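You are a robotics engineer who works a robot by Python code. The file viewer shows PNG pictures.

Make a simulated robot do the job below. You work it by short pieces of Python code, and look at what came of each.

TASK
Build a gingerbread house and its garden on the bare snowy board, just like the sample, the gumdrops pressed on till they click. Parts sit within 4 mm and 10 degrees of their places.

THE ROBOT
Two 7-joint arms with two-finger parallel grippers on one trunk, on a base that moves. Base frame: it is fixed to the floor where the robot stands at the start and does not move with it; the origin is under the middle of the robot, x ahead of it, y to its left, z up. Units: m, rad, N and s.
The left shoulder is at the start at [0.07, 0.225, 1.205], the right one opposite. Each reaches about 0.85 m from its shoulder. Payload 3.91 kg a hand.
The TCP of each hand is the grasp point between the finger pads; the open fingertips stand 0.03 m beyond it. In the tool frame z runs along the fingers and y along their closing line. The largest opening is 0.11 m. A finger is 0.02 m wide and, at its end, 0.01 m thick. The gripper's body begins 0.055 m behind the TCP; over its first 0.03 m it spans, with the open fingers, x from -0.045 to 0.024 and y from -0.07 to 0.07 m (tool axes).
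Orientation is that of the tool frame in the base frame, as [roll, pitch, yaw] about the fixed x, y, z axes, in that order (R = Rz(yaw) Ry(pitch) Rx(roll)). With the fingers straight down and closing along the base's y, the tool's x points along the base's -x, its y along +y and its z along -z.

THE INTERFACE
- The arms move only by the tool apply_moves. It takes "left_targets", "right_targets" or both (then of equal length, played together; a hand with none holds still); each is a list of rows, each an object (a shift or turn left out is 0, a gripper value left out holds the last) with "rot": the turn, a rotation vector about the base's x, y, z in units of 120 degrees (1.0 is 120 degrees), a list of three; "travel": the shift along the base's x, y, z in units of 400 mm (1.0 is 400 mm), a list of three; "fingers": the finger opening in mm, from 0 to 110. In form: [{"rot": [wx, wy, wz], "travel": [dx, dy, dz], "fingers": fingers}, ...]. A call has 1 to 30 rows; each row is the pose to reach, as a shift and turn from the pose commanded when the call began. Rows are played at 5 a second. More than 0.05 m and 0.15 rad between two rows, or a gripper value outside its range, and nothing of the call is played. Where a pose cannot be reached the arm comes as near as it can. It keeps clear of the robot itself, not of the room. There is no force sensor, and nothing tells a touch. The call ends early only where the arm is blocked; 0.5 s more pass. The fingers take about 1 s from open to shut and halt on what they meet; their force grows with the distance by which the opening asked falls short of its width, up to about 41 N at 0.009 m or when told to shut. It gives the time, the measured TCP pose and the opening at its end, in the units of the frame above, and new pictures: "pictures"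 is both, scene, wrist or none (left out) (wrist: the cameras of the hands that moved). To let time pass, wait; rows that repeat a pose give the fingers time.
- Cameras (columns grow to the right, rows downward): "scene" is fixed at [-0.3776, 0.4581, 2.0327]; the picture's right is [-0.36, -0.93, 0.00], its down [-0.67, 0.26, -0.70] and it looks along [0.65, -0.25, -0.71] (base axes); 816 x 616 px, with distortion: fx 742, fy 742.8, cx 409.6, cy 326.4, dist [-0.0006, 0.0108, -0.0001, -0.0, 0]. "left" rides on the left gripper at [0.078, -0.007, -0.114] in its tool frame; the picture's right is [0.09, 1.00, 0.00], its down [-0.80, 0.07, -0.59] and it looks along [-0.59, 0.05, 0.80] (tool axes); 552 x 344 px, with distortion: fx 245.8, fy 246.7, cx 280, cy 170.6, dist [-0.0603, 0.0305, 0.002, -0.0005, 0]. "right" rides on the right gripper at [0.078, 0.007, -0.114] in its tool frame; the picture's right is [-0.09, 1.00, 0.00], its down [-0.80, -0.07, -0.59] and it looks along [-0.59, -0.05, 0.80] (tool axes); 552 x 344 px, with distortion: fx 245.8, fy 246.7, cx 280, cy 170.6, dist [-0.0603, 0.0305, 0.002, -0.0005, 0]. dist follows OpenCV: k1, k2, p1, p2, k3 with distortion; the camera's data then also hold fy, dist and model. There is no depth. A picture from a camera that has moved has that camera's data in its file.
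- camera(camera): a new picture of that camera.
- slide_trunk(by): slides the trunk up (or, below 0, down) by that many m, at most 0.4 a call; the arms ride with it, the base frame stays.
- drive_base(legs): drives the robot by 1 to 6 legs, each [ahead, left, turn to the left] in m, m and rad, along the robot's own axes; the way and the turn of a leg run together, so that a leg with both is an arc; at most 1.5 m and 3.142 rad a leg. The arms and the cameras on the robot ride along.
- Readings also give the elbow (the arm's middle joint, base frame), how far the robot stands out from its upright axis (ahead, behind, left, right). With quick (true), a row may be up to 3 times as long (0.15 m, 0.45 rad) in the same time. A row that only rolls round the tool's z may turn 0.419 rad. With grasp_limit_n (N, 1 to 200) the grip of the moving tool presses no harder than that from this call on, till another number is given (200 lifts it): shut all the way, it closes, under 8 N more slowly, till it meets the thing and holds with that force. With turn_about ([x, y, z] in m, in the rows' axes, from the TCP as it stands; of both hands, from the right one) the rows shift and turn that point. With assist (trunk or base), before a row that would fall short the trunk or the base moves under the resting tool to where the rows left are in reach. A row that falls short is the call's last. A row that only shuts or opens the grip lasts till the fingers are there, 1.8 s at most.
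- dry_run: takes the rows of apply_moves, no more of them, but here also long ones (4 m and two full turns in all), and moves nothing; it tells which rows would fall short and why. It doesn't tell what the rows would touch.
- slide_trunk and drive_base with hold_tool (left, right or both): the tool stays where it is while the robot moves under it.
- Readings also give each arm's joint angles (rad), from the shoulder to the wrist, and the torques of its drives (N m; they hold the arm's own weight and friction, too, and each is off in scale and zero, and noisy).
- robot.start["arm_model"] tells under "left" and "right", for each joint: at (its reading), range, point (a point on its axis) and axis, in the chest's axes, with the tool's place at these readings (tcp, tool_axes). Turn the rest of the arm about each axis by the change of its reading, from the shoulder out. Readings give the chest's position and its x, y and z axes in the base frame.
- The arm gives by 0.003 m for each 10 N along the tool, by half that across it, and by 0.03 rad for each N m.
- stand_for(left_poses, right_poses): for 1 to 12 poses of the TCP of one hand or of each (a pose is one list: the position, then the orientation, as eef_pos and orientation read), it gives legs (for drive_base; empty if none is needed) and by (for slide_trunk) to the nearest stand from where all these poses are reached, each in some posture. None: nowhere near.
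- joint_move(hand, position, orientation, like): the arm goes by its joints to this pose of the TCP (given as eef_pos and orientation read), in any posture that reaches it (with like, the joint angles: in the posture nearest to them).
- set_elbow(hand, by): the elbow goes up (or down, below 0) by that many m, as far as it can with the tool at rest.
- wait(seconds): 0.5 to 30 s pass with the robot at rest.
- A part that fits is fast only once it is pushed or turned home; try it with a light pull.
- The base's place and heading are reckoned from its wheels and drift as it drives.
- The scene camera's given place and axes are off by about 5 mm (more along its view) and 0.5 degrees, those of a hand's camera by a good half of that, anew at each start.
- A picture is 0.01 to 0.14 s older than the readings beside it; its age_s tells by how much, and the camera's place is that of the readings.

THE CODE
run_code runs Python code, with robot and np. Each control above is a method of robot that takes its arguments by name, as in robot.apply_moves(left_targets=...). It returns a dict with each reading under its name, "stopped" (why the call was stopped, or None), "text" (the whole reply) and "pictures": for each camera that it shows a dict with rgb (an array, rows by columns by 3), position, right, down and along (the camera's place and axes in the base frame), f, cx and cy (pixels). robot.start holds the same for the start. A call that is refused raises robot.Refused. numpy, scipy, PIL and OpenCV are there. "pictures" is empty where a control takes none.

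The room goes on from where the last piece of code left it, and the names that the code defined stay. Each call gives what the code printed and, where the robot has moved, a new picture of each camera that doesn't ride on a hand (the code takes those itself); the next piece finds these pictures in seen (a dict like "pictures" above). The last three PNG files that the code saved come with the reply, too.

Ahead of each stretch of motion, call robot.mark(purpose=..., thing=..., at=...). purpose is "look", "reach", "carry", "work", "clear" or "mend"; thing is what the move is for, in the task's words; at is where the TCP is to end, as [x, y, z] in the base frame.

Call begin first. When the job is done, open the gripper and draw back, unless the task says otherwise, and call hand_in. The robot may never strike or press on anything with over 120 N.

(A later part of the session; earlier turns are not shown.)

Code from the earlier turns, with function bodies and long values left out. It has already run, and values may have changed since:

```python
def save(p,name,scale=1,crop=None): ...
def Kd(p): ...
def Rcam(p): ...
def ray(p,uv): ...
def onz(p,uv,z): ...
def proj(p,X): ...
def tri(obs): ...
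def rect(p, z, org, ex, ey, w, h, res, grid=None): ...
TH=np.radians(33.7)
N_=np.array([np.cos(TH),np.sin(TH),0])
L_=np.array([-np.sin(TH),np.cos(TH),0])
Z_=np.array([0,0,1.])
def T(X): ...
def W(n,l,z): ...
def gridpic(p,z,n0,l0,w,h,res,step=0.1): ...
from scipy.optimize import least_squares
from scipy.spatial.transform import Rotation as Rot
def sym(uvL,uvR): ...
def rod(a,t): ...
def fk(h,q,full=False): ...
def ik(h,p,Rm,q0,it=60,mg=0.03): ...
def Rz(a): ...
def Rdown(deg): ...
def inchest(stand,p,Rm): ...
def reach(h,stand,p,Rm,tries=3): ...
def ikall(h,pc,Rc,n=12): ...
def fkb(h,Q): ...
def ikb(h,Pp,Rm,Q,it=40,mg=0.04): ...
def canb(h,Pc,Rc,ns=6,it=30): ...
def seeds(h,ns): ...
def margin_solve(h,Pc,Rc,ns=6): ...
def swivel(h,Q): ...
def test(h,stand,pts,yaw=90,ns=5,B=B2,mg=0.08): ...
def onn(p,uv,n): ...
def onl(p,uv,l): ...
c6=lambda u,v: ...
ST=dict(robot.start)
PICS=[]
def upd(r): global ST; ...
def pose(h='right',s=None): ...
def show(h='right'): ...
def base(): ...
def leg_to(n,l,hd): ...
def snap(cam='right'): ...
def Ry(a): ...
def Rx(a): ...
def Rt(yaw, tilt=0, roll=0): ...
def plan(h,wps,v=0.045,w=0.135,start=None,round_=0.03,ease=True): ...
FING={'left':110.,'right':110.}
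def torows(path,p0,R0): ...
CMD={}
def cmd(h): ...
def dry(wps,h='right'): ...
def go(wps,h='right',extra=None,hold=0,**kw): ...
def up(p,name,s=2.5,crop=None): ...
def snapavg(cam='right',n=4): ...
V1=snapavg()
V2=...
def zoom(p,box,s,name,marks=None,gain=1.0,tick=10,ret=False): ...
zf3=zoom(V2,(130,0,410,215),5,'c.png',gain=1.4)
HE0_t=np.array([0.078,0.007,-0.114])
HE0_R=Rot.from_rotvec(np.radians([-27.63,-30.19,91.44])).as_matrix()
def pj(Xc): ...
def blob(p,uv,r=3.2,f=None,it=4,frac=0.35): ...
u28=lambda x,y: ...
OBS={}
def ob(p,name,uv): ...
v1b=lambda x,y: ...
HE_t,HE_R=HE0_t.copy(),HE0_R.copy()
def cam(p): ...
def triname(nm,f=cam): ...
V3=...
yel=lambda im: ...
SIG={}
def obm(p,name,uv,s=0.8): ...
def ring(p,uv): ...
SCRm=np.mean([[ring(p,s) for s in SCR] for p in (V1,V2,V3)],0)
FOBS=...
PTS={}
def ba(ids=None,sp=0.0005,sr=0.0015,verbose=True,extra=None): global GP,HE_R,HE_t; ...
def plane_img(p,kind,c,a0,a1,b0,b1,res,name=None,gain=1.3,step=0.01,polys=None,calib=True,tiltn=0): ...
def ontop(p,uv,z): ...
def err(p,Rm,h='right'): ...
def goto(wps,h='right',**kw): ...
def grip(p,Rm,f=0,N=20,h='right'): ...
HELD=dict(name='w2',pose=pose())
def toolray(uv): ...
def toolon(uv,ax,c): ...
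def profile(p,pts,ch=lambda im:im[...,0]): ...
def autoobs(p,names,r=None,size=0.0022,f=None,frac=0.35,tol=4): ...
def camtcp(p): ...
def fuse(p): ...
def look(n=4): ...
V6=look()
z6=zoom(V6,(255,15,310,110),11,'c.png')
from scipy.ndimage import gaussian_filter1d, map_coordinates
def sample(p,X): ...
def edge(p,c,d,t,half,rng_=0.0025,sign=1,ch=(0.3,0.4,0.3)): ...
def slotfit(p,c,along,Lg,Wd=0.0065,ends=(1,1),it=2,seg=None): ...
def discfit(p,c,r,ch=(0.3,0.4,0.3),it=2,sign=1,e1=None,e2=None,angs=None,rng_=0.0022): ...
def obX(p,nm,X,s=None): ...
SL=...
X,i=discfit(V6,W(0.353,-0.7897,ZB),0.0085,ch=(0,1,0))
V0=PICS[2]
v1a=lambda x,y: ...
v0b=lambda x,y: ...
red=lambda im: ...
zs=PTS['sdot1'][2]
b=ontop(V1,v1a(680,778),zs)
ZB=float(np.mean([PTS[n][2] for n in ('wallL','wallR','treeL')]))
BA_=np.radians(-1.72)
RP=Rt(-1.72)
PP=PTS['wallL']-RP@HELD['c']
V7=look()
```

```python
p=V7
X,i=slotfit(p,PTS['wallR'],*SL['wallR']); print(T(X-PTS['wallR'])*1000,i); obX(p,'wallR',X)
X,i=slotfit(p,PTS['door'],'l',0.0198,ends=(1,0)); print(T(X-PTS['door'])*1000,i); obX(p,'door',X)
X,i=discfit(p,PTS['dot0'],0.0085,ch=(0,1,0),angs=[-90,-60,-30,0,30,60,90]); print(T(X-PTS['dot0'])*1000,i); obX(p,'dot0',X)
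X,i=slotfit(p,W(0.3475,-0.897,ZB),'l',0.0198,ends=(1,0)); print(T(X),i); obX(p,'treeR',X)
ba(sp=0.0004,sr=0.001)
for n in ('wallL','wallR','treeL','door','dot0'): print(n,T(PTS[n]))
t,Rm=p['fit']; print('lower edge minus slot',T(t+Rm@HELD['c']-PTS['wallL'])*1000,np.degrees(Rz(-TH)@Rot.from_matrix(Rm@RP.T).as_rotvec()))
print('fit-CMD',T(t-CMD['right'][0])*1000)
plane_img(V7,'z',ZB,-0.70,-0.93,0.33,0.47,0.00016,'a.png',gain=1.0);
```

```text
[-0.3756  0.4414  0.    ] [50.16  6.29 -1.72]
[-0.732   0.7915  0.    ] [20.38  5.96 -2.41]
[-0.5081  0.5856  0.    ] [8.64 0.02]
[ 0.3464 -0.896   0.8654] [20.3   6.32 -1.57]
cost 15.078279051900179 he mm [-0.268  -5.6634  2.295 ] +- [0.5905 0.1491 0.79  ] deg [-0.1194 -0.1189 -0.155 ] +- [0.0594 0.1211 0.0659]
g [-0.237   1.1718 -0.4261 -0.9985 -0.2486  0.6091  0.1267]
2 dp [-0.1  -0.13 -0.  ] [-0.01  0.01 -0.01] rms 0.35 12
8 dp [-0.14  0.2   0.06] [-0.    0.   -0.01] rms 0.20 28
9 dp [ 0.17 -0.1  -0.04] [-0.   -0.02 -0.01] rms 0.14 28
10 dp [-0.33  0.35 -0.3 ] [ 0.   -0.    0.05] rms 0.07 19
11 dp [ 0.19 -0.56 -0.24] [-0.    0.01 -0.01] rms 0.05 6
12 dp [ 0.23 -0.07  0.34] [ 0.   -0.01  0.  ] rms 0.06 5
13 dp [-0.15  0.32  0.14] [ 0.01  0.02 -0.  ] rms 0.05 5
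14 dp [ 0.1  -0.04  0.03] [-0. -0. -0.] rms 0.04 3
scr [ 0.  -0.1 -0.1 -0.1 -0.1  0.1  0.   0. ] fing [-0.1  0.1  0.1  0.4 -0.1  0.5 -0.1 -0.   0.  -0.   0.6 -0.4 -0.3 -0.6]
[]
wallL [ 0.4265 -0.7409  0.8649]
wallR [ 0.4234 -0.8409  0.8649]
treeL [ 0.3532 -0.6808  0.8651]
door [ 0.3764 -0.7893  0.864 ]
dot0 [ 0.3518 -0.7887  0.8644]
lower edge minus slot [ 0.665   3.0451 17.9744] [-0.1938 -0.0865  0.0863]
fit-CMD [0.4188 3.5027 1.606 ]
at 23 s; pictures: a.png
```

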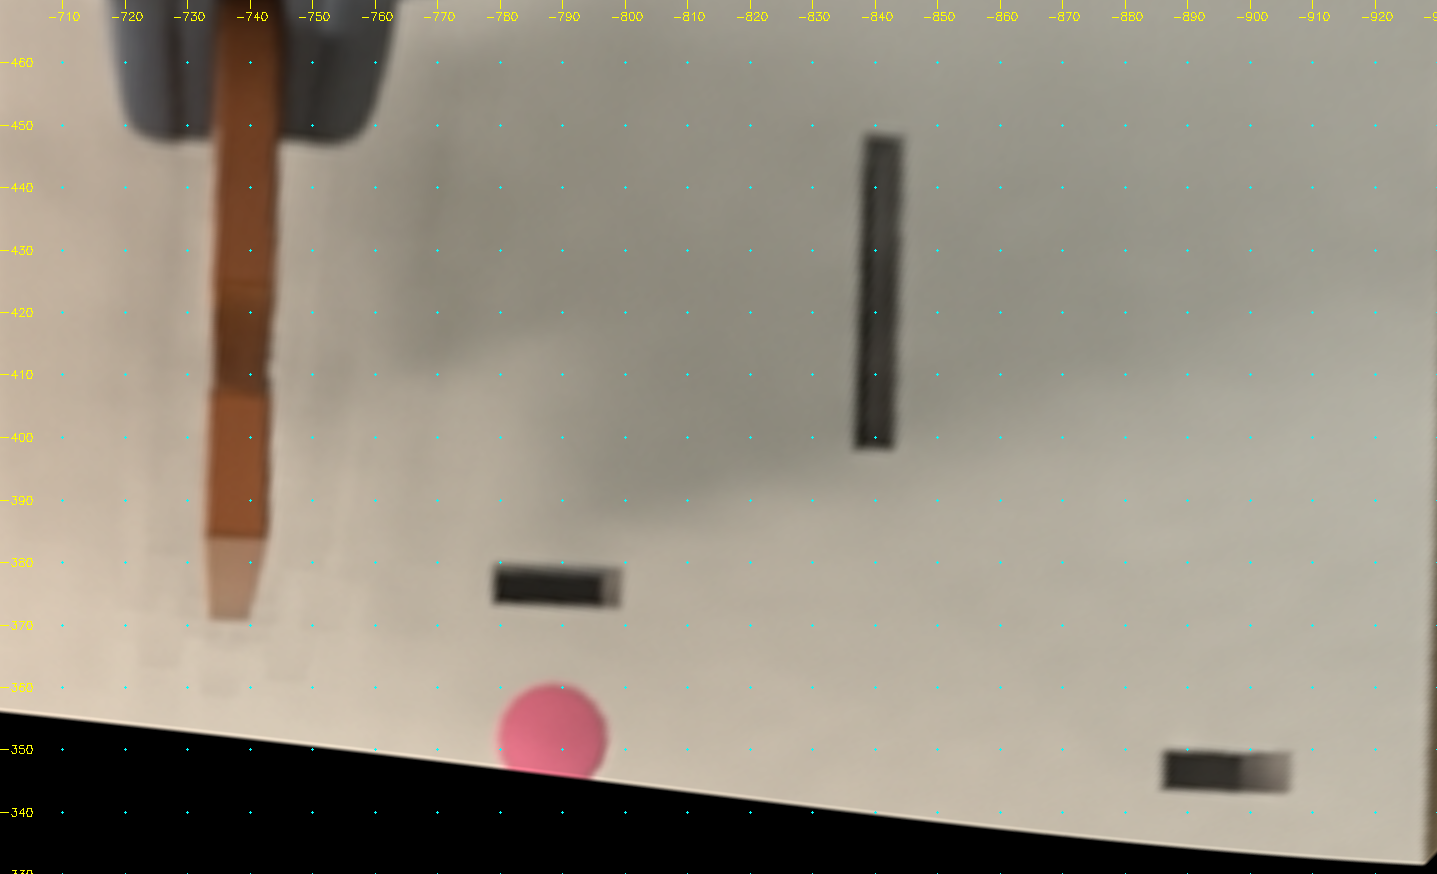

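```python
def sync(p): CMD['right']=(p['fit'][0].copy(),p['fit'][1].copy())
def now():
    "fused pose reading without a new average"
    p=snap(); PICS.pop(); fuse(p); return p['tcp']
def lag():
    t,Rm=now(); c,Rc=CMD['right']; print('true-cmd mm',np.round(T(t-c)*1000,1),'deg',np.round(np.degrees(Rz(-TH)@Rot.from_matrix(Rm@Rc.T).as_rotvec()),2),'w',ST['right_width'],'t',ST['t'],'tq',ST['right_joint torques'])
    return T(t-c)*1000
sync(V7); PP=PTS['wallL']-RP@HELD['c']
lag()
go([(PP+[0,0,0.0135],RP,None,0.003),(PP+[0,0,0.006],RP,None,0.003)]); lag()
```

```text
true-cmd mm [-0.1  0.  -0. ] deg [0. 0. 0.] w 0.0052 t 22.8 tq [-4.16, 8.96, 2.42, -0.3, 0.02, -0.07, -0.03]
true-cmd mm [-0.3 -0.8  2.1] deg [-0.26 -0.22 -0.29] w 0.0052 t 24.1 tq [-3.65, 7.03, 2.11, -0.33, -0.06, 0.08, 0.02]
at 24 s; pictures: scene
```

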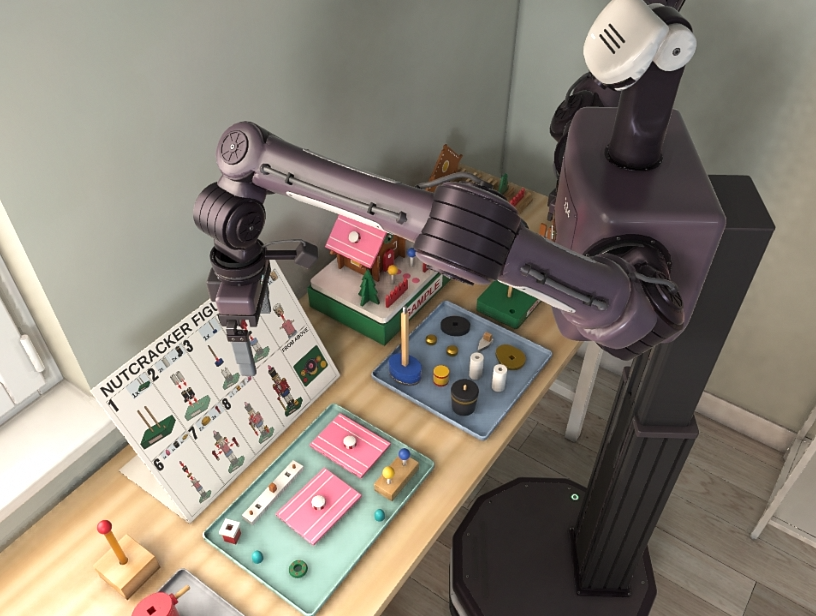

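```python
PTS['treeR']=onz(cam(V7),OBS[(14,'treeR')],0.8648); ZB=0.8648
def locate(p,obs,sp=0.0005,sr=0.0012,init=None,quiet=False):
    "pose of the TCP from known points: obs = list of (X,uv,sigma)"
    t0,R0=init or p['tcp']; X=np.array([o[0] for o in obs]);uv=np.array([o[1] for o in obs]);sg=np.array([o[2] for o in obs])
    sp=np.broadcast_to(sp,3);sr=np.broadcast_to(sr,3)
    def f(x):
        Rm=Rot.from_rotvec(x[3:]).as_matrix()@R0
        return np.r_[((pj(((X-t0-x[:3])@Rm-HE_t)@HE_R)-uv)/sg[:,None]).ravel(),x[:3]/sp,x[3:]/sr]
    s=least_squares(f,np.zeros(6),x_scale=0.001,loss='soft_l1',f_scale=2)
    p['fit']=(t0+s.x[:3],Rot.from_rotvec(s.x[3:]).as_matrix()@R0)
    if not quiet: print('locate: shift',np.round(T(s.x[:3])*1000,2),np.round(np.degrees(s.x[3:]),2),'res px',np.round(s.fun[:-6].reshape(-1,2)*sg[:,None],2).tolist())
    return p['fit']
DOTA=[-90,-60,-30,0,30,60,90]
def feats(p,spec,rec=True):
    o=[]
    for nm,kw in spec.items():
        X0=PTS[nm]
        if nm in SL: X,i=slotfit(p,X0,SL[nm][0],{0.0495:0.0500,0.020:0.0202}[SL[nm][1]],**kw)
        elif nm.startswith('dot'): X,i=discfit(p,X0,0.0086,ch=(0,1,0),**kw)
        elif nm.startswith('hole'): X,i=discfit(p,X0,0.0034,**kw)
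        print('  ',nm,np.round(T(X-X0)*1000,2),i)
        uv=proj(cam(p),X)[0]; o.append((X0,uv,0.25))
        if rec: ob(p,nm,uv)
    return o
V8=look(); locate(V8,feats(V8,dict(wallR={},door=dict(ends=(1,0)),treeR=dict(ends=(1,0)),dot0=dict(angs=DOTA))))
t,Rm=V8['fit']; print('lower edge minus slot',T(t+Rm@HELD['c']-PTS['wallL'])*1000,'tab',T(t+Rm@(HELD['c']+[0,0,0.008])-PTS['wallL'])*1000,np.degrees(Rz(-TH)@Rot.from_matrix(Rm@RP.T).as_rotvec()))
save(np.hstack([zoom(v,(255,15,310,130),9,None,ret=True) for v in (V6,V7,V8)]),'a.png')
```

```text
wallR [0.34 0.13 0.  ] [50.15  6.3  -1.72]
   door [ 0.47 -0.27  0.  ] [20.46  6.02 -1.34]
   treeR [0.59 0.1  0.  ] [20.41  6.3  -1.56]
   dot0 [ 0.47 -0.03  0.  ] [8.73 0.02]
locate: shift [-0.45  0.15  0.28] [-0.02  0.   -0.03] res px [[-0.09, 0.09], [0.24, -0.07], [-0.05, -0.07], [-0.07, 0.04]]
lower edge minus slot [-0.5247 -1.0174  8.3948] tab [-0.4966 -1.056   0.395 ] [-0.2754 -0.2024 -0.3212]
at 24 s; pictures: a.png
```

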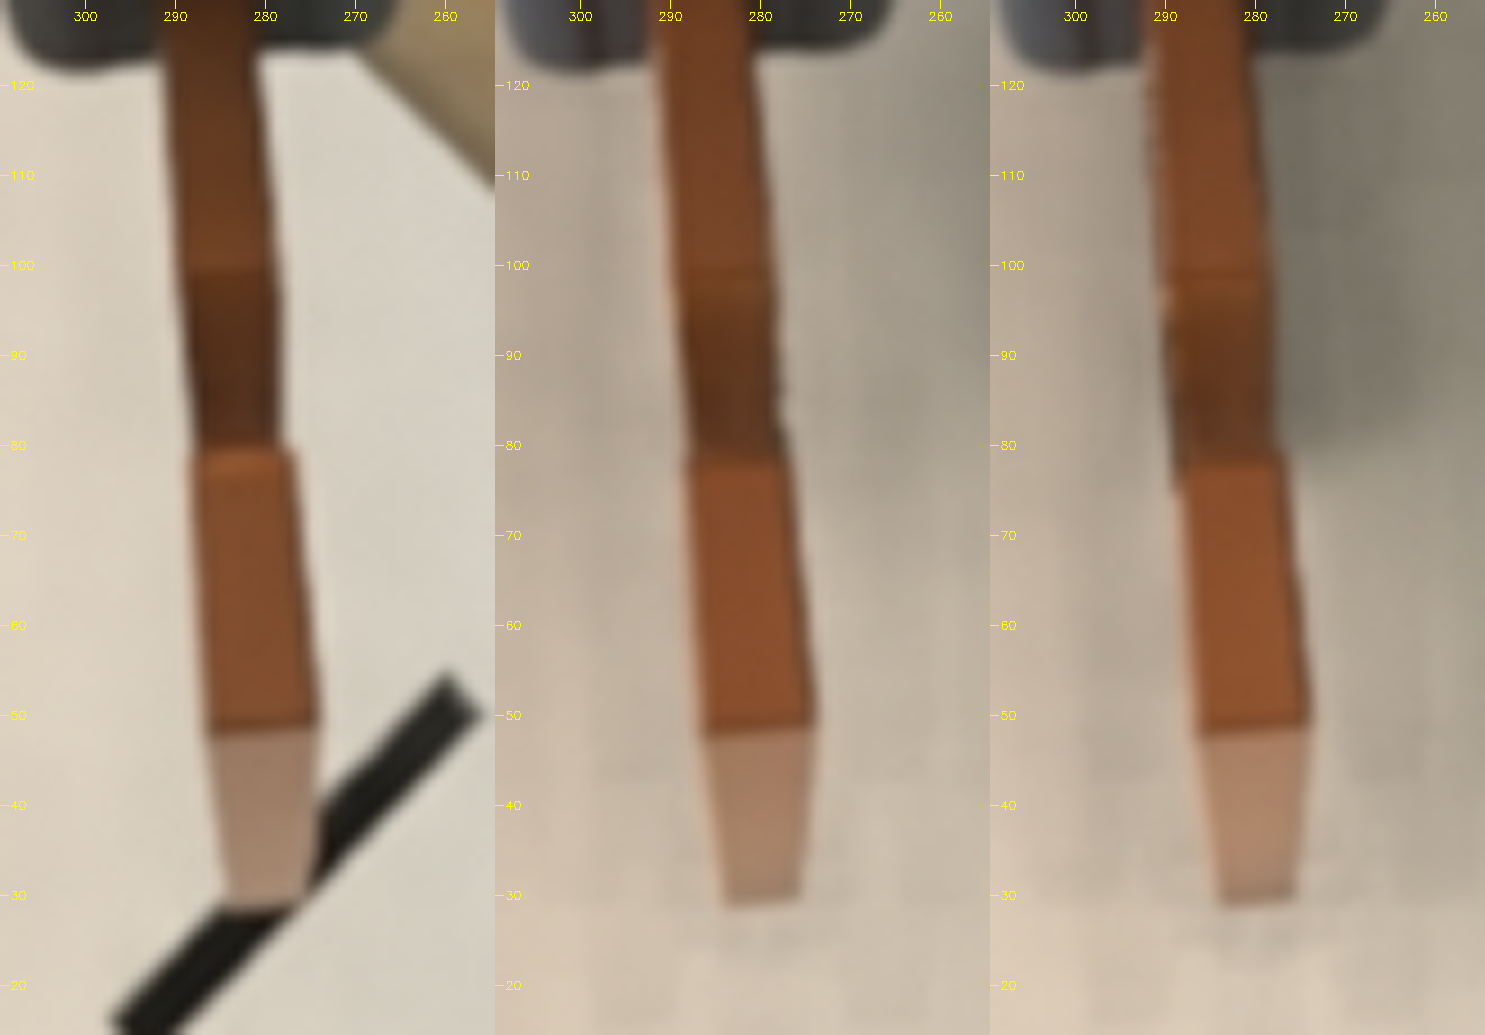

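```python
RP2=Rz(np.radians(0.25))@RP; o=W(0.0005,0.0010,0)
go([(PP+o+W(0,0.0008,0.0068),RP2,None,0.001),(PP+o+W(0,0,0.0045),RP2,None,0.0015)]); lag()
```

```text
true-cmd mm [ 1.4 -1.7 -0.2] deg [-0.11  0.18 -0.54] w 0.0052 t 25.6 tq [-4.92, 9.72, 2.69, 0.29, 0.05, -0.09, 0.01]
at 26 s; pictures: scene
```

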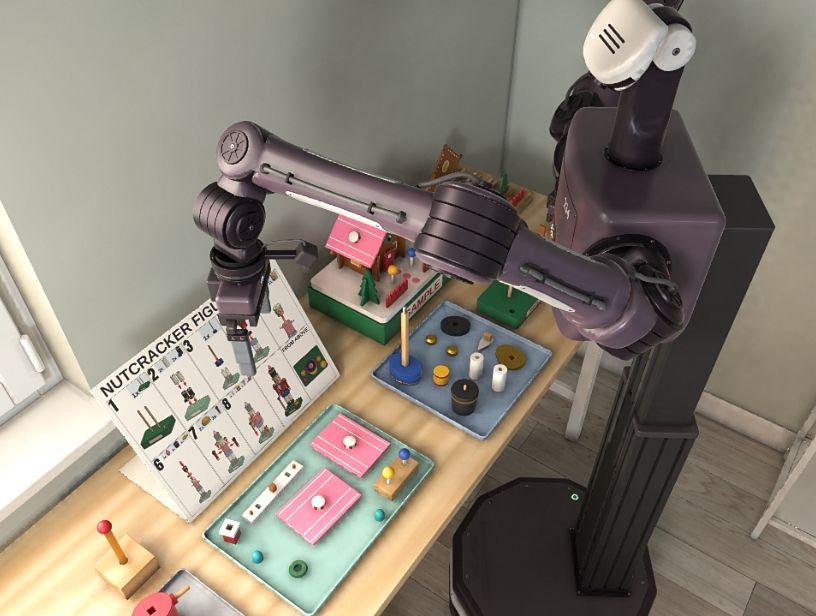

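```python
go([(PP+W(0.0005,0.0005,-0.002),RP,None,0.003)]); lag()
V9=look(); locate(V9,feats(V9,dict(wallR={},door=dict(ends=(1,0)),treeR=dict(ends=(1,0)),dot0=dict(angs=DOTA))))
t,Rm=V9['fit']; print('lower edge minus slot',T(t+Rm@HELD['c']-PTS['wallL'])*1000,np.degrees(Rz(-TH)@Rot.from_matrix(Rm@RP.T).as_rotvec()))
save(np.hstack([zoom(v,(255,15,310,130),9,None,ret=True) for v in (V8,V9)]),'a.png')
```

```text
true-cmd mm [-0.9 -0.6  1.3] deg [-0.12  0.03 -0.32] w 0.0052 t 26.6 tq [-3.44, 8.14, 1.74, -0.3, 0.11, -0.08, -0.04]
   wallR [-0.52 -0.57  0.  ] [50.1   6.37 -1.75]
   door [-0.21 -1.05  0.  ] [20.52  6.53 -1.8 ]
   treeR [-0.31 -0.56  0.  ] [20.33  6.32 -1.5 ]
   dot0 [-0.29 -0.8   0.  ] [8.69 0.01]
locate: shift [0.27 0.88 0.27] [-0.   -0.01  0.  ] res px [[-0.1, 0.16], [0.31, -0.21], [-0.06, 0.07], [0.01, 0.02]]
lower edge minus slot [-0.1715  0.6135 -0.484 ] [-0.1271  0.0257 -0.3146]
at 27 s; pictures: scene, a.png
```

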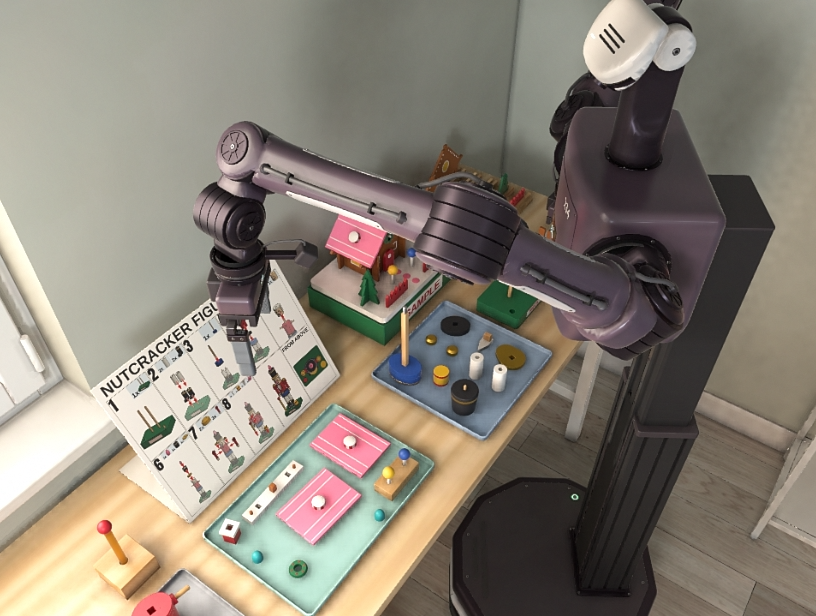

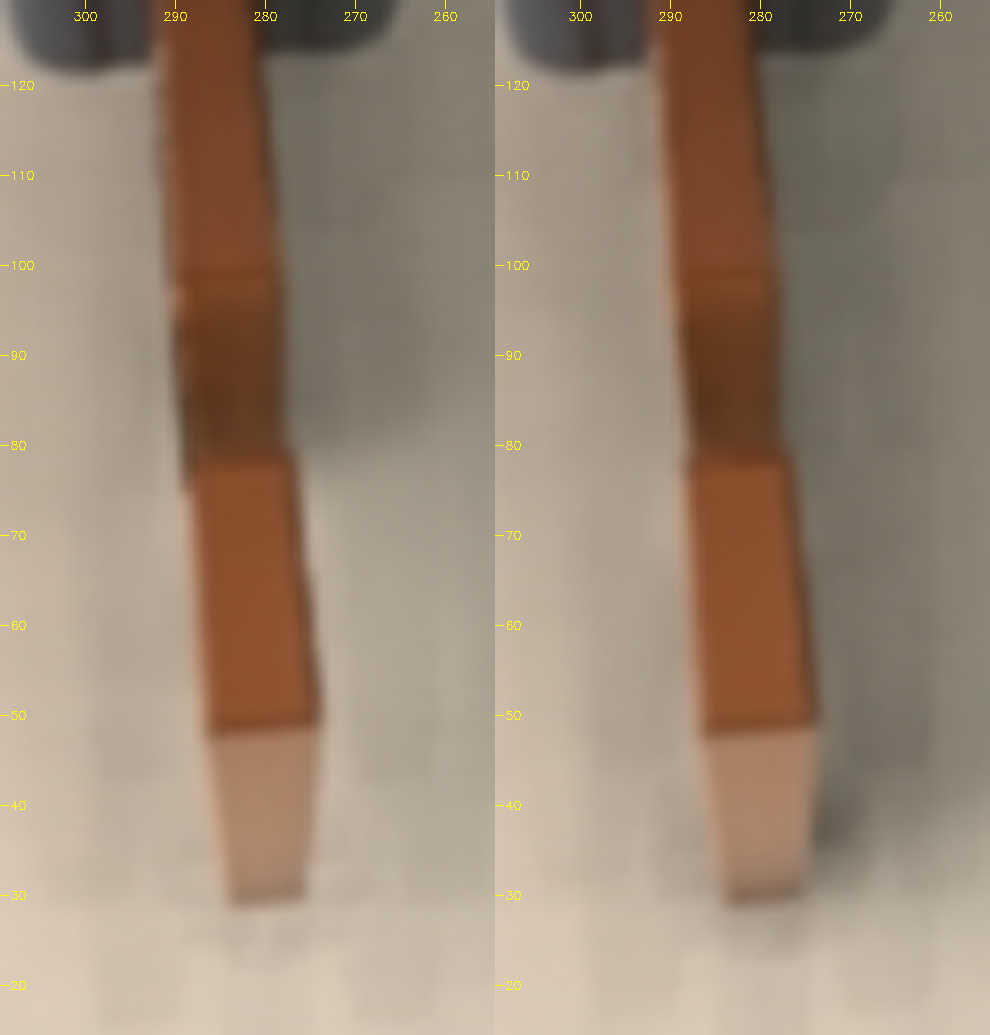

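```python
z5=lambda x,y:(379.5-(x+0.5)/5,214.5-(y+0.5)/5)
for xy in [(362,455),(340,357),(298,350),(275,225),(232,88)]: print('finger outline',toolon(z5(*xy),0,0.01)*1000)
ba(sp=0.0005,sr=0.001,verbose=False)
print('peg tip',T(tri([(cam(V1),v1b(925,430)),(cam(V2),zf3(456,357))])[0]),'root',onn(cam(V1),v1b(895,365),0.7615),onn(cam(V2),zf3(457,330),0.7615))
for n in ['g1_0','g1_6','g1_7','g1_13','g2_0','g2_6','g2_7','g2_12','wallL','wallR','door','dot0','treeL']: print(n,T(PTS[n]))
plane_img(V2,'n',0.7105,-0.61,-0.77,0.875,0.955,0.00012,'a.png')
plane_img(V3,'z',0.934,-0.62,-0.78,0.68,0.78,0.00012,'b.png');
```

```text
finger outline [10.     12.4962 26.2016]
finger outline [10.     12.6817  2.4385]
finger outline [10.     16.9014  0.3836]
finger outline [ 10.      16.0666 -21.7203]
finger outline [ 10.      16.7927 -40.0374]
peg tip [ 0.7489 -0.7004  0.9477] root [ 0.7615 -0.7005  0.9472] [ 0.7615 -0.6999  0.9472]
g1_0 [ 0.7615 -0.6382  0.9238]
g1_6 [ 0.7604 -0.6863  0.9725]
g1_7 [ 0.7604 -0.7143  0.9723]
g1_13 [ 0.7598 -0.7622  0.9245]
g2_0 [ 0.8097 -0.779   0.9246]
g2_6 [ 0.8095 -0.8265  0.9723]
g2_7 [ 0.8089 -0.8546  0.9728]
g2_12 [ 0.8087 -0.8946  0.9327]
wallL [ 0.4264 -0.7409  0.8649]
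wallR [ 0.4233 -0.841   0.8649]
door [ 0.3764 -0.7895  0.8647]
dot0 [ 0.3519 -0.7889  0.8649]
treeL [ 0.3531 -0.6808  0.865 ]
at 27 s; pictures: a.png, b.png
```

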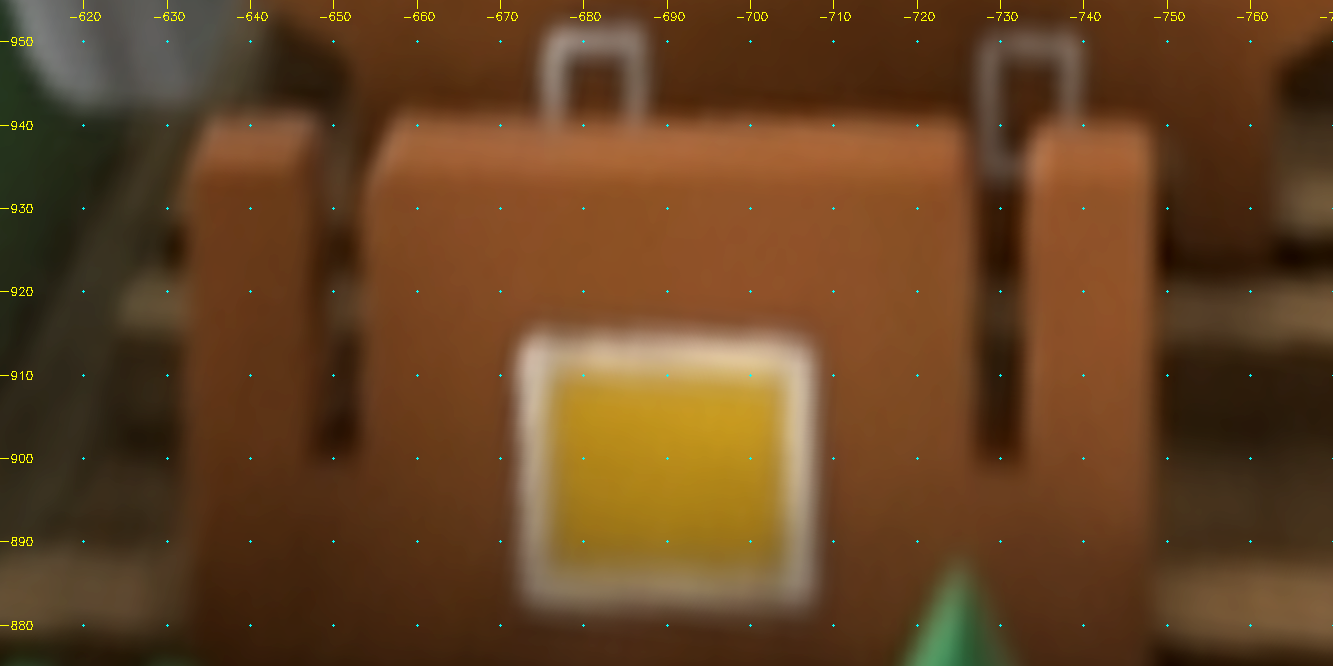

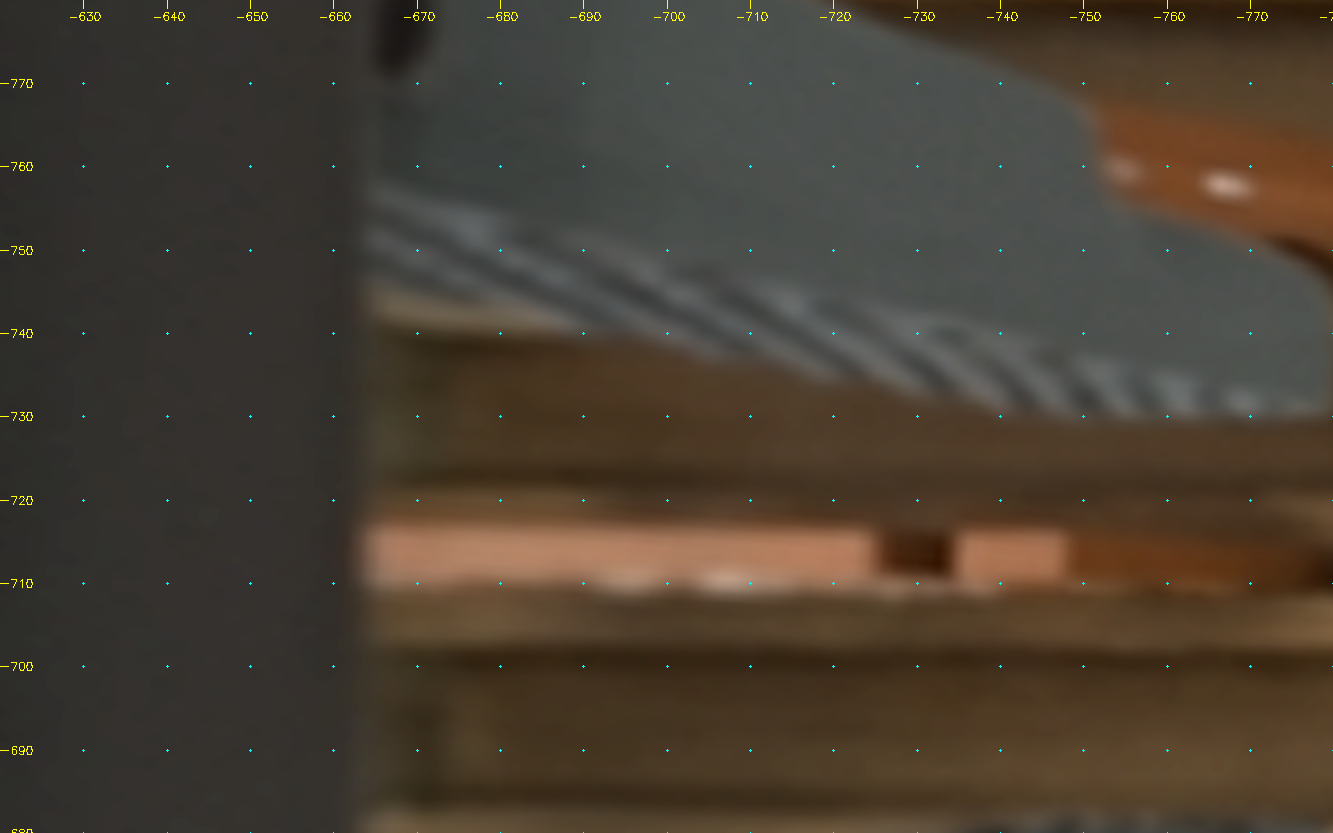

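```python
def release(f,h='right',lift=0.0):
    p,Rm=CMD[h]; rows=torows([(p,Rm,f)],p,Rm)
    upd(robot.apply_moves(**{h+'_targets':rows})); FING[h]=f
G=W(0.7134,-0.690,0.948); RG=Rt(89.5)
wp=[(PP+[0,0,0.03],RP,20,0.025),(PP+[0,0,0.075],RP,20),(W(0.60,-0.70,1.045),Rt(70),20),(G+[0,0,0.075],RG,20),(G+[0,0,0.035],RG,20),(G,RG,20,0.015)]
print(dry(wp))
wp2=[(G+[0,0,0.10],RG,None),(W(0.58,-0.78,1.05),Rt(135),None),(W(0.425,-0.841,1.02),Rt(178.3),None),(W(0.425,-0.841,0.948),Rt(178.3),None)]
print(dry(wp+wp2))
robot.mark(purpose='clear',thing='side wall',at=(PP+[0,0,0.075]).tolist())
release(20)
robot.mark(purpose='reach',thing='second side wall',at=G.tolist())
go(wp[:-1]); lag()
V10=look(); zf=zoom(V10,(0,0,552,230),2.8,'r.png',tick=20,gain=1.2)
```

```text
(12, 'every row is in reach')
(20, 'right hand would fall short: row 20 (row 20: joint 2, 7 at its end (1 is at the shoulder); short by 0.018 m and 1.553 rad; another posture of the arm reaches the last pose; with assist the robot looks for a place from which the rows are in reach)')
true-cmd mm [ 2.4 -1.1 -2.2] deg [ 0.14  0.03 -0.19] w 0.0202 t 31.6 tq [5.49, 16.25, 6.69, -2.69, -0.03, -0.16, -0.06]
at 32 s; pictures: scene, r.png
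```

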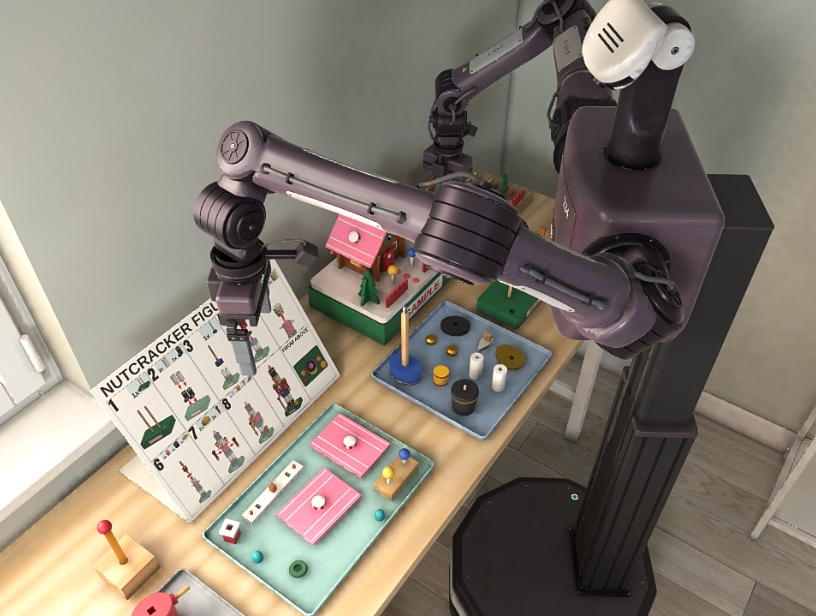

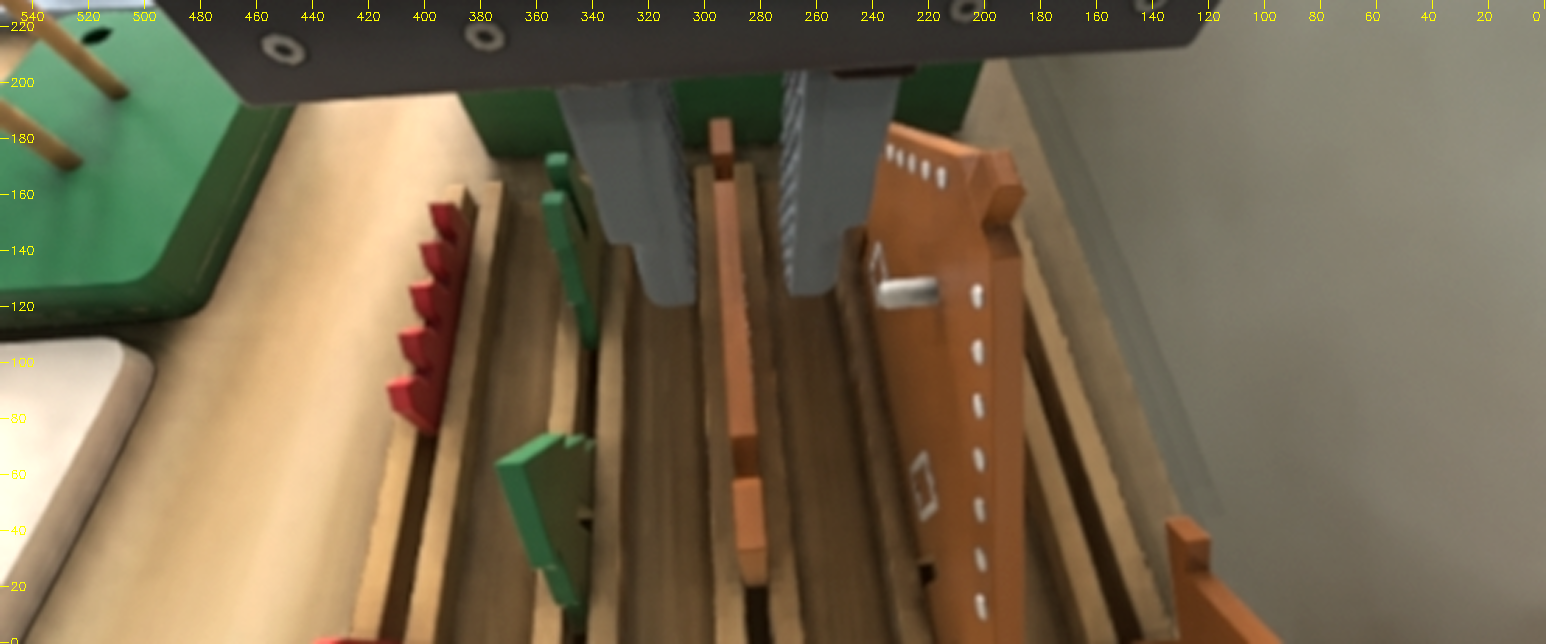

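```python
print(autoobs(V10,['g1_%d'%i for i in range(7,14)],r=5,tol=5), autoobs(V10,['g1_%d'%i for i in range(4,7)],r=2.6,tol=3))
ba(sp=0.0005,sr=0.001,verbose=False); print(T(V10['fit'][0]-V10['tcp'][0])*1000,HE_t)
def topfit(p,n,l,z,ls,half=0.004,wd=0.006,ch=(1,-0.3,-0.7)):
    "n of a plate's top face (along l) at several l"
    out=[]
    for dl in ls:
        c=W(n,l+dl,z); e1=edge(p,c+N_*wd/2,N_,L_,half,0.002,-1,ch); e2=edge(p,c-N_*wd/2,-N_,L_,half,0.002,-1,ch)
        out.append([l+dl,n+(e1-e2)/2,wd+e1+e2])
    return np.array(out)
print(topfit(V10,0.7134,-0.69,0.934,[0.052,0.025,0,-0.025,-0.052]))
plane_img(V10,'z',0.934,-0.62,-0.76,0.70,0.73,0.0001,'a.png');
print(dry([(G,RG,20)]+wp2))
```

```text
7 3
[ 0.0346  0.5686 -0.2472] [ 0.0776  0.0014 -0.1119]
[[-0.638   0.714   0.0067]
 [-0.665   0.7139  0.0065]
 [-0.69    0.7136  0.0061]
 [-0.715   0.7135  0.0061]
 [-0.742   0.7134  0.0062]]
(9, 'every row is in reach')
at 32 s; pictures: scene, a.png
```

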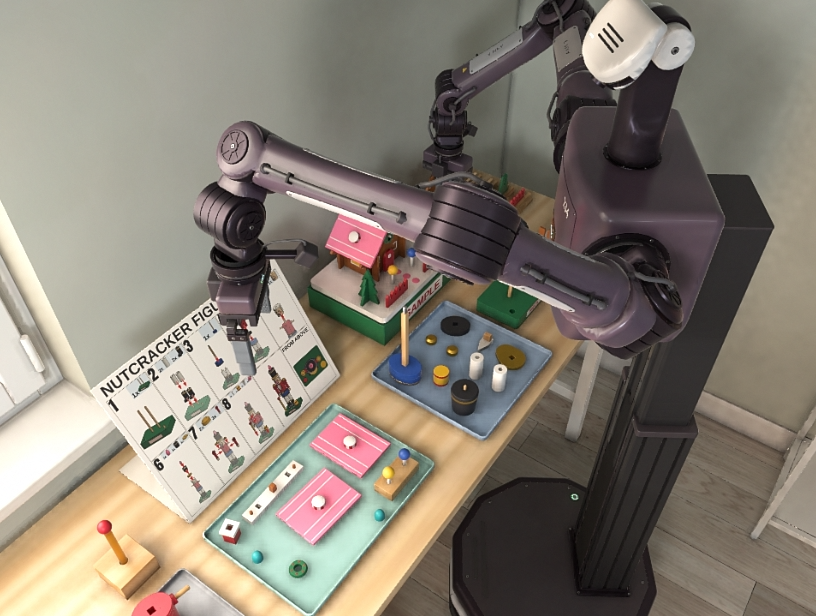

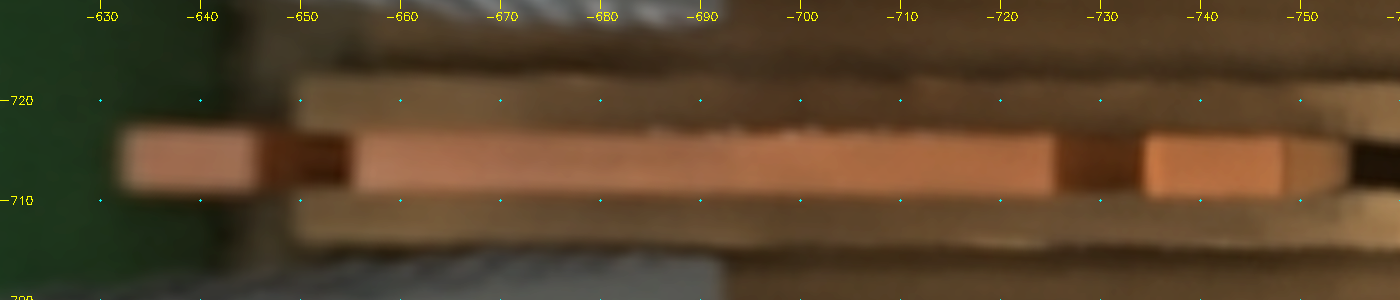

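```python
def shut(f=0,N=20,h='right'):
    p,Rm=CMD[h]; upd(robot.apply_moves(**{h+'_targets':torows([(p,Rm,f)],p,Rm)},grasp_limit_n=N)); FING[h]=f; print('shut: w',ST[h+'_width'])
sync(V10); G=W(0.7137,-0.6902,0.948); RG=Rt(89.65)
go([(G,RG,18,0.015)]); shut(); lag()
V11=look(2); autoobs(V11,['g1_%d'%i for i in range(8,14)],r=6,tol=5)
locate(V11,[(PTS[n],uv,0.3) for (i,n),uv in OBS.items() if i==V11['id']])
t,Rm=V11['fit']; HELD=dict(c=Rm.T@(W(0.7137,-0.6902,0.864)-t),up=Rm.T@Z_); print(HELD)
zf=zoom(V11,(255,0,310,130),8,'a.png',gain=1.3)
```

```text
shut: w 0.0052
true-cmd mm [-0.5 -1.8  0.6] deg [0.05 0.   0.02] w 0.0052 t 34.0 tq [6.4, 17.28, 5.87, -1.42, 0.09, 0.01, 0.0]
locate: shift [-0.25  1.17  0.23] [ 0.   -0.02  0.02] res px [[0.1, 0.23], [0.28, 0.11], [-0.02, -0.38], [-0.08, 0.15], [-0.46, -0.61], [0.14, 0.59]]
{'c': array([-0.0005, -0.0007,  0.0848]), 'up': array([-0.0007, -0.0003, -1.    ])}
at 34 s; pictures: scene, a.png
```

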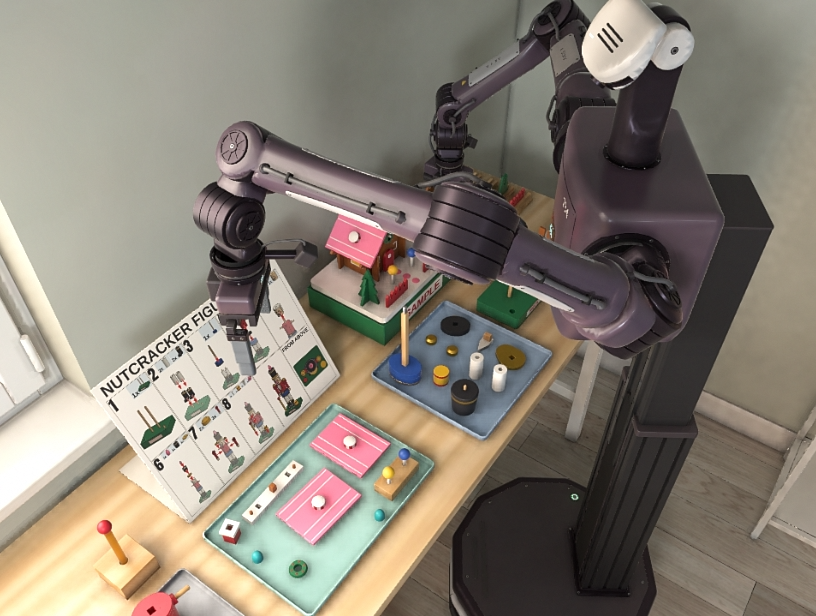

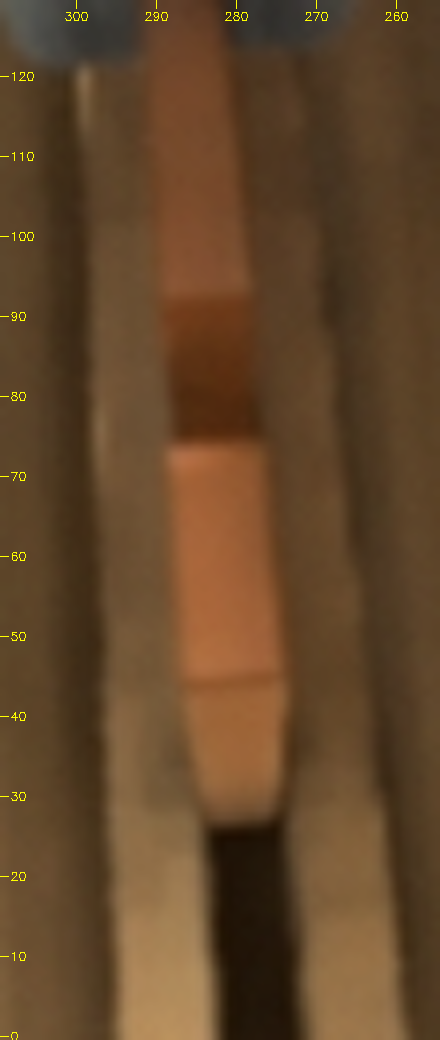

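```python
print(toolon(zf(236,681),2,0.0148),toolon(zf(243,826),2,0.0848))
RP=Rt(178.25); PP=PTS['wallR']-RP@(HELD['c']*[1,0,1]); print(T(PP))
robot.mark(purpose='carry',thing='second side wall',at=PP.tolist())
go([(G+[0,0,0.015],RG,None,0.012),(G+[0,0,0.10],RG,None),(W(0.58,-0.78,1.05),Rt(135),None),(PP+[0,0,0.06],RP,None),(PP+[0,0,0.03],RP,None,0.03),(PP+[0,0,0.015],RP,None,0.008)]); lag()
V12=look(); zf=zoom(V12,(0,0,552,230),2.8,'r.png',tick=20,gain=1.0); show()
```

```text
[ 0.0574 -0.0002  0.0148] [ 0.058  -0.0007  0.0848]
[ 0.424  -0.841   0.9498]
true-cmd mm [-1.8 -0.4  1.7] deg [ 0.06  0.31 -0.11] w 0.0052 t 38.2 tq [-3.43, 15.21, -0.6, -2.41, 0.0, 0.05, 0.03]
right t=38.2 nlz [ 0.4212 -0.8414  0.9661] rpy [ -0.03  -0.34 178.1 ] w 0.0052 q [ 0.19  2.13 -2.01  1.96  0.18  0.16 -1.19] trunk 1.365
at 38 s; pictures: scene, r.png
```

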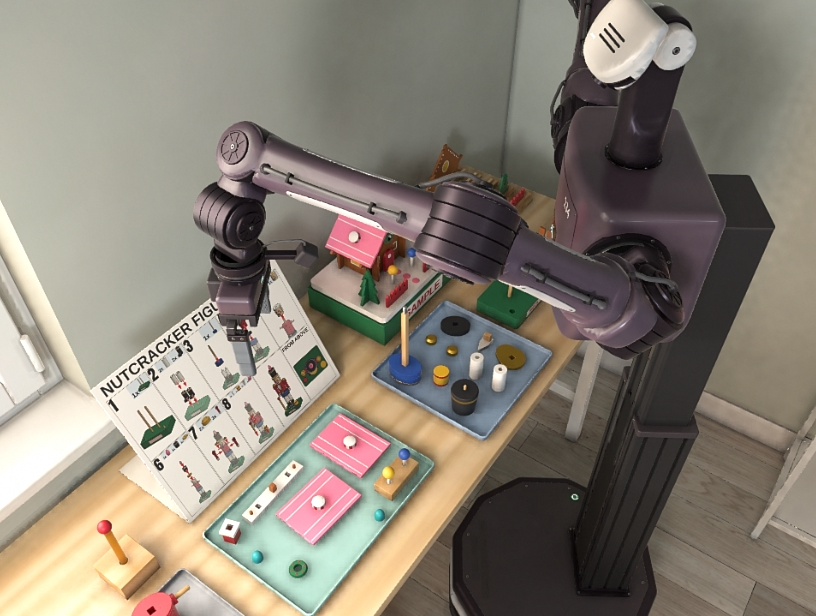

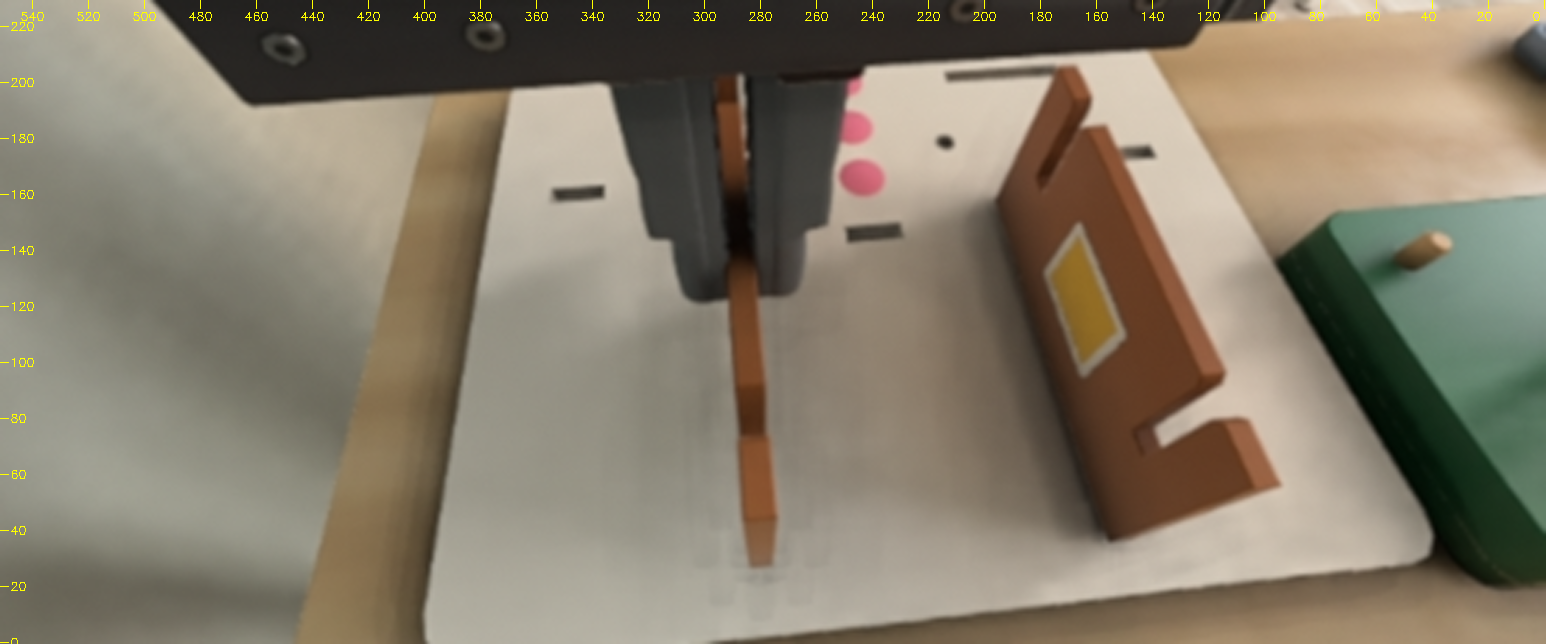

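```python
BOARD=['wallL','wallR','door','treeL','treeR','fenceL','fenceR','holeL','holeR','dot0','dot1','dot2']
def ba(ids=None,sp=0.0005,sr=0.001,verbose=True):
    global HE_t,HE_R,GP,ZB
    cnt={}
    O={k:v for k,v in OBS.items() if ids is None or k[0] in ids}
    for (i,n) in O: cnt[n]=cnt.get(n,0)+1
    names=[n for n in cnt if cnt[n]>1 or n in BOARD]; O={k:v for k,v in O.items() if k[1] in names}
    pid=sorted({i for i,n in O}); ni={n:j for j,n in enumerate(names)}; pi={i:j for j,i in enumerate(pid)}
    X0=np.array([PTS[n] if n in PTS else tri([(cam(PICS[i]),uv) for (i,m),uv in O.items() if m==n])[0] for n in names])
    bi=[ni[n] for n in names if n in BOARD]
    keys=list(O); oi=np.array([pi[i] for i,n in keys]); on=np.array([ni[n] for i,n in keys]); ouv=np.array([O[k] for k in keys]); osg=np.array([SIG.get(k,0.25) for k in keys])
    T0=np.array([PICS[i]['tcp'][0] for i in pid]);R0=np.array([PICS[i]['tcp'][1] for i in pid]); nP=len(pid)
    def un(x): return x[:6],x[6:13],x[13:13+6*nP].reshape(-1,6),x[13+6*nP:].reshape(-1,3)
    def f(x,parts=False):
        he,g,dp,dX=un(x); t=HE0_t+he[:3];Rm=Rot.from_rotvec(he[3:]).as_matrix()@HE0_R
        Tt=T0+dp[:,:3];Rr=Rot.from_rotvec(dp[:,3:]).as_matrix()@R0; X=X0+dX
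        Xt=np.einsum('bji,bj->bi',Rr[oi],X[on]-Tt[oi])
        e=pj((Xt-t)@Rm)-ouv
        sc=np.array([[0.024+g[0],s*y,-0.065+g[1]] for s,y in ((1,0.046+g[2]),(1,0.026+g[3]),(-1,0.026+g[3]),(-1,0.046+g[2]))])
        e2=pj((sc-t)@Rm)-SCRm
        ft=np.array([[sx*(0.01+g[4]),sy*(w/2+g[5]),0.03+g[6]] for sx,sy,w,uv in FOBS])
        e3=pj((ft-t)@Rm)-np.array([o[3] for o in FOBS])
        if parts: return e,e2,e3
        return np.r_[(e/osg[:,None]).ravel(),e2.ravel()/0.4,e3.ravel()/0.7,he[:3]/0.0035,he[3:]/0.005,g/np.array([0.002,0.02,0.02,0.02,0.001,0.001,0.001]),(dp[:,:3]/sp).ravel(),(dp[:,3:]/sr).ravel(),(X[bi,2]-X[bi,2].mean())/0.00015]
    s=least_squares(f,np.zeros(13+6*nP+3*len(names)),x_scale=0.001,loss='soft_l1',f_scale=2)
    he,g,dp,dX=un(s.x); HE_t=HE0_t+he[:3];HE_R=Rot.from_rotvec(he[3:]).as_matrix()@HE0_R; GP=g
    for j,i in enumerate(pid): PICS[i]['fit']=(T0[j]+dp[j,:3],Rot.from_rotvec(dp[j,3:]).as_matrix()@R0[j])
    for n,X in zip(names,X0+dX): PTS[n]=X
    if bi: ZB=float((X0+dX)[bi,2].mean())
    C=np.linalg.inv(s.jac.T@s.jac); sd=np.sqrt(np.diag(C))
    print('cost %.1f'%s.cost,'he mm',np.round(he[:3]*1000,2),'+-',np.round(sd[:3]*1000,2),'deg',np.round(np.degrees(he[3:]),2),'+-',np.round(np.degrees(sd[3:6]),2),'ZB',round(ZB,4))
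    e,e2,e3=f(s.x,True)
    if verbose:
        for j,i in enumerate(pid): print(i,'dp',np.round(T(dp[j,:3])*1000,2),np.round(np.degrees(dp[j,3:]),2),'rms %.2f'%np.sqrt((e[oi==j]**2).mean()),(oi==j).sum())
    print([(keys[k],np.round(e[k],1).tolist()) for k in range(len(keys)) if np.linalg.norm(e[k])>2.5*osg[k]])
for nm in ('fenceL','holeL'): PTS[nm]=onz(cam(V6),OBS[(13,nm)],ZB)
o=feats(V12,dict(door={},treeR={},holeL={},dot0=dict(angs=[0,30,60,90,120,150,180,210,330])))
ba()
for n in BOARD:
    if n in PTS: print(n,T(PTS[n]))
plane_img(V12,'z',ZB,-0.66,-0.93,0.29,0.40,0.00018,'a.png',gain=1.0)
zf=zoom(V12,(255,15,310,110),11,'b.png')
```

```text
door [-0.26 -0.2   0.  ] [20.08  6.2  -1.44]
   treeR [-1.47  1.15  0.  ] [19.35  5.84 -1.48]
   holeL [-0.29 -0.22  0.  ] [3.15 0.05]
   dot0 [-0.17 -0.27  0.  ] [8.51 0.03]
cost 27.9 he mm [-0.47 -5.61  2.07] +- [0.45 0.14 0.79] deg [-0.09 -0.08 -0.13] +- [0.05 0.1  0.07] ZB 0.8649
2 dp [-0.11 -0.24  0.02] [-0.01  0.01 -0.01] rms 0.35 12
8 dp [-0.21 -0.09  0.23] [-0.02 -0.01 -0.01] rms 0.20 28
9 dp [ 0.16 -0.36  0.22] [-0.01 -0.03 -0.01] rms 0.15 28
10 dp [-0.39  0.08 -0.48] [-0.02  0.01  0.03] rms 0.07 19
11 dp [ 0.33 -0.76 -0.28] [-0.    0.01 -0.01] rms 0.05 6
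12 dp [ 0.3  -0.29  0.39] [ 0.   -0.01 -0.  ] rms 0.05 5
13 dp [-0.23  0.26  0.18] [ 0.    0.01 -0.  ] rms 0.04 7
14 dp [ 0.22 -0.32 -0.24] [ 0.01 -0.    0.01] rms 0.09 4
15 dp [-0.35 -0.13  0.01] [-0.    0.01 -0.02] rms 0.04 4
16 dp [ 0.37  0.58 -0.02] [ 0.01 -0.    0.01] rms 0.05 4
17 dp [ 0.06  0.36 -0.32] [ 0.01  0.02 -0.01] rms 0.15 10
18 dp [-0.2   0.97  0.13] [ 0.   -0.01  0.01] rms 0.14 6
19 dp [0.18 0.09 0.11] [ 0.   -0.   -0.01] rms 0.06 4
[]
wallL [ 0.4266 -0.741   0.8649]
wallR [ 0.4235 -0.8411  0.8649]
door [ 0.3765 -0.7895  0.8649]
treeL [ 0.3533 -0.6808  0.8649]
treeR [ 0.3467 -0.8967  0.8649]
fenceL [ 0.305  -0.7174  0.8649]
holeL [ 0.339  -0.7524  0.8649]
dot0 [ 0.352  -0.7889  0.8649]
at 38 s; pictures: a.png, b.png
```

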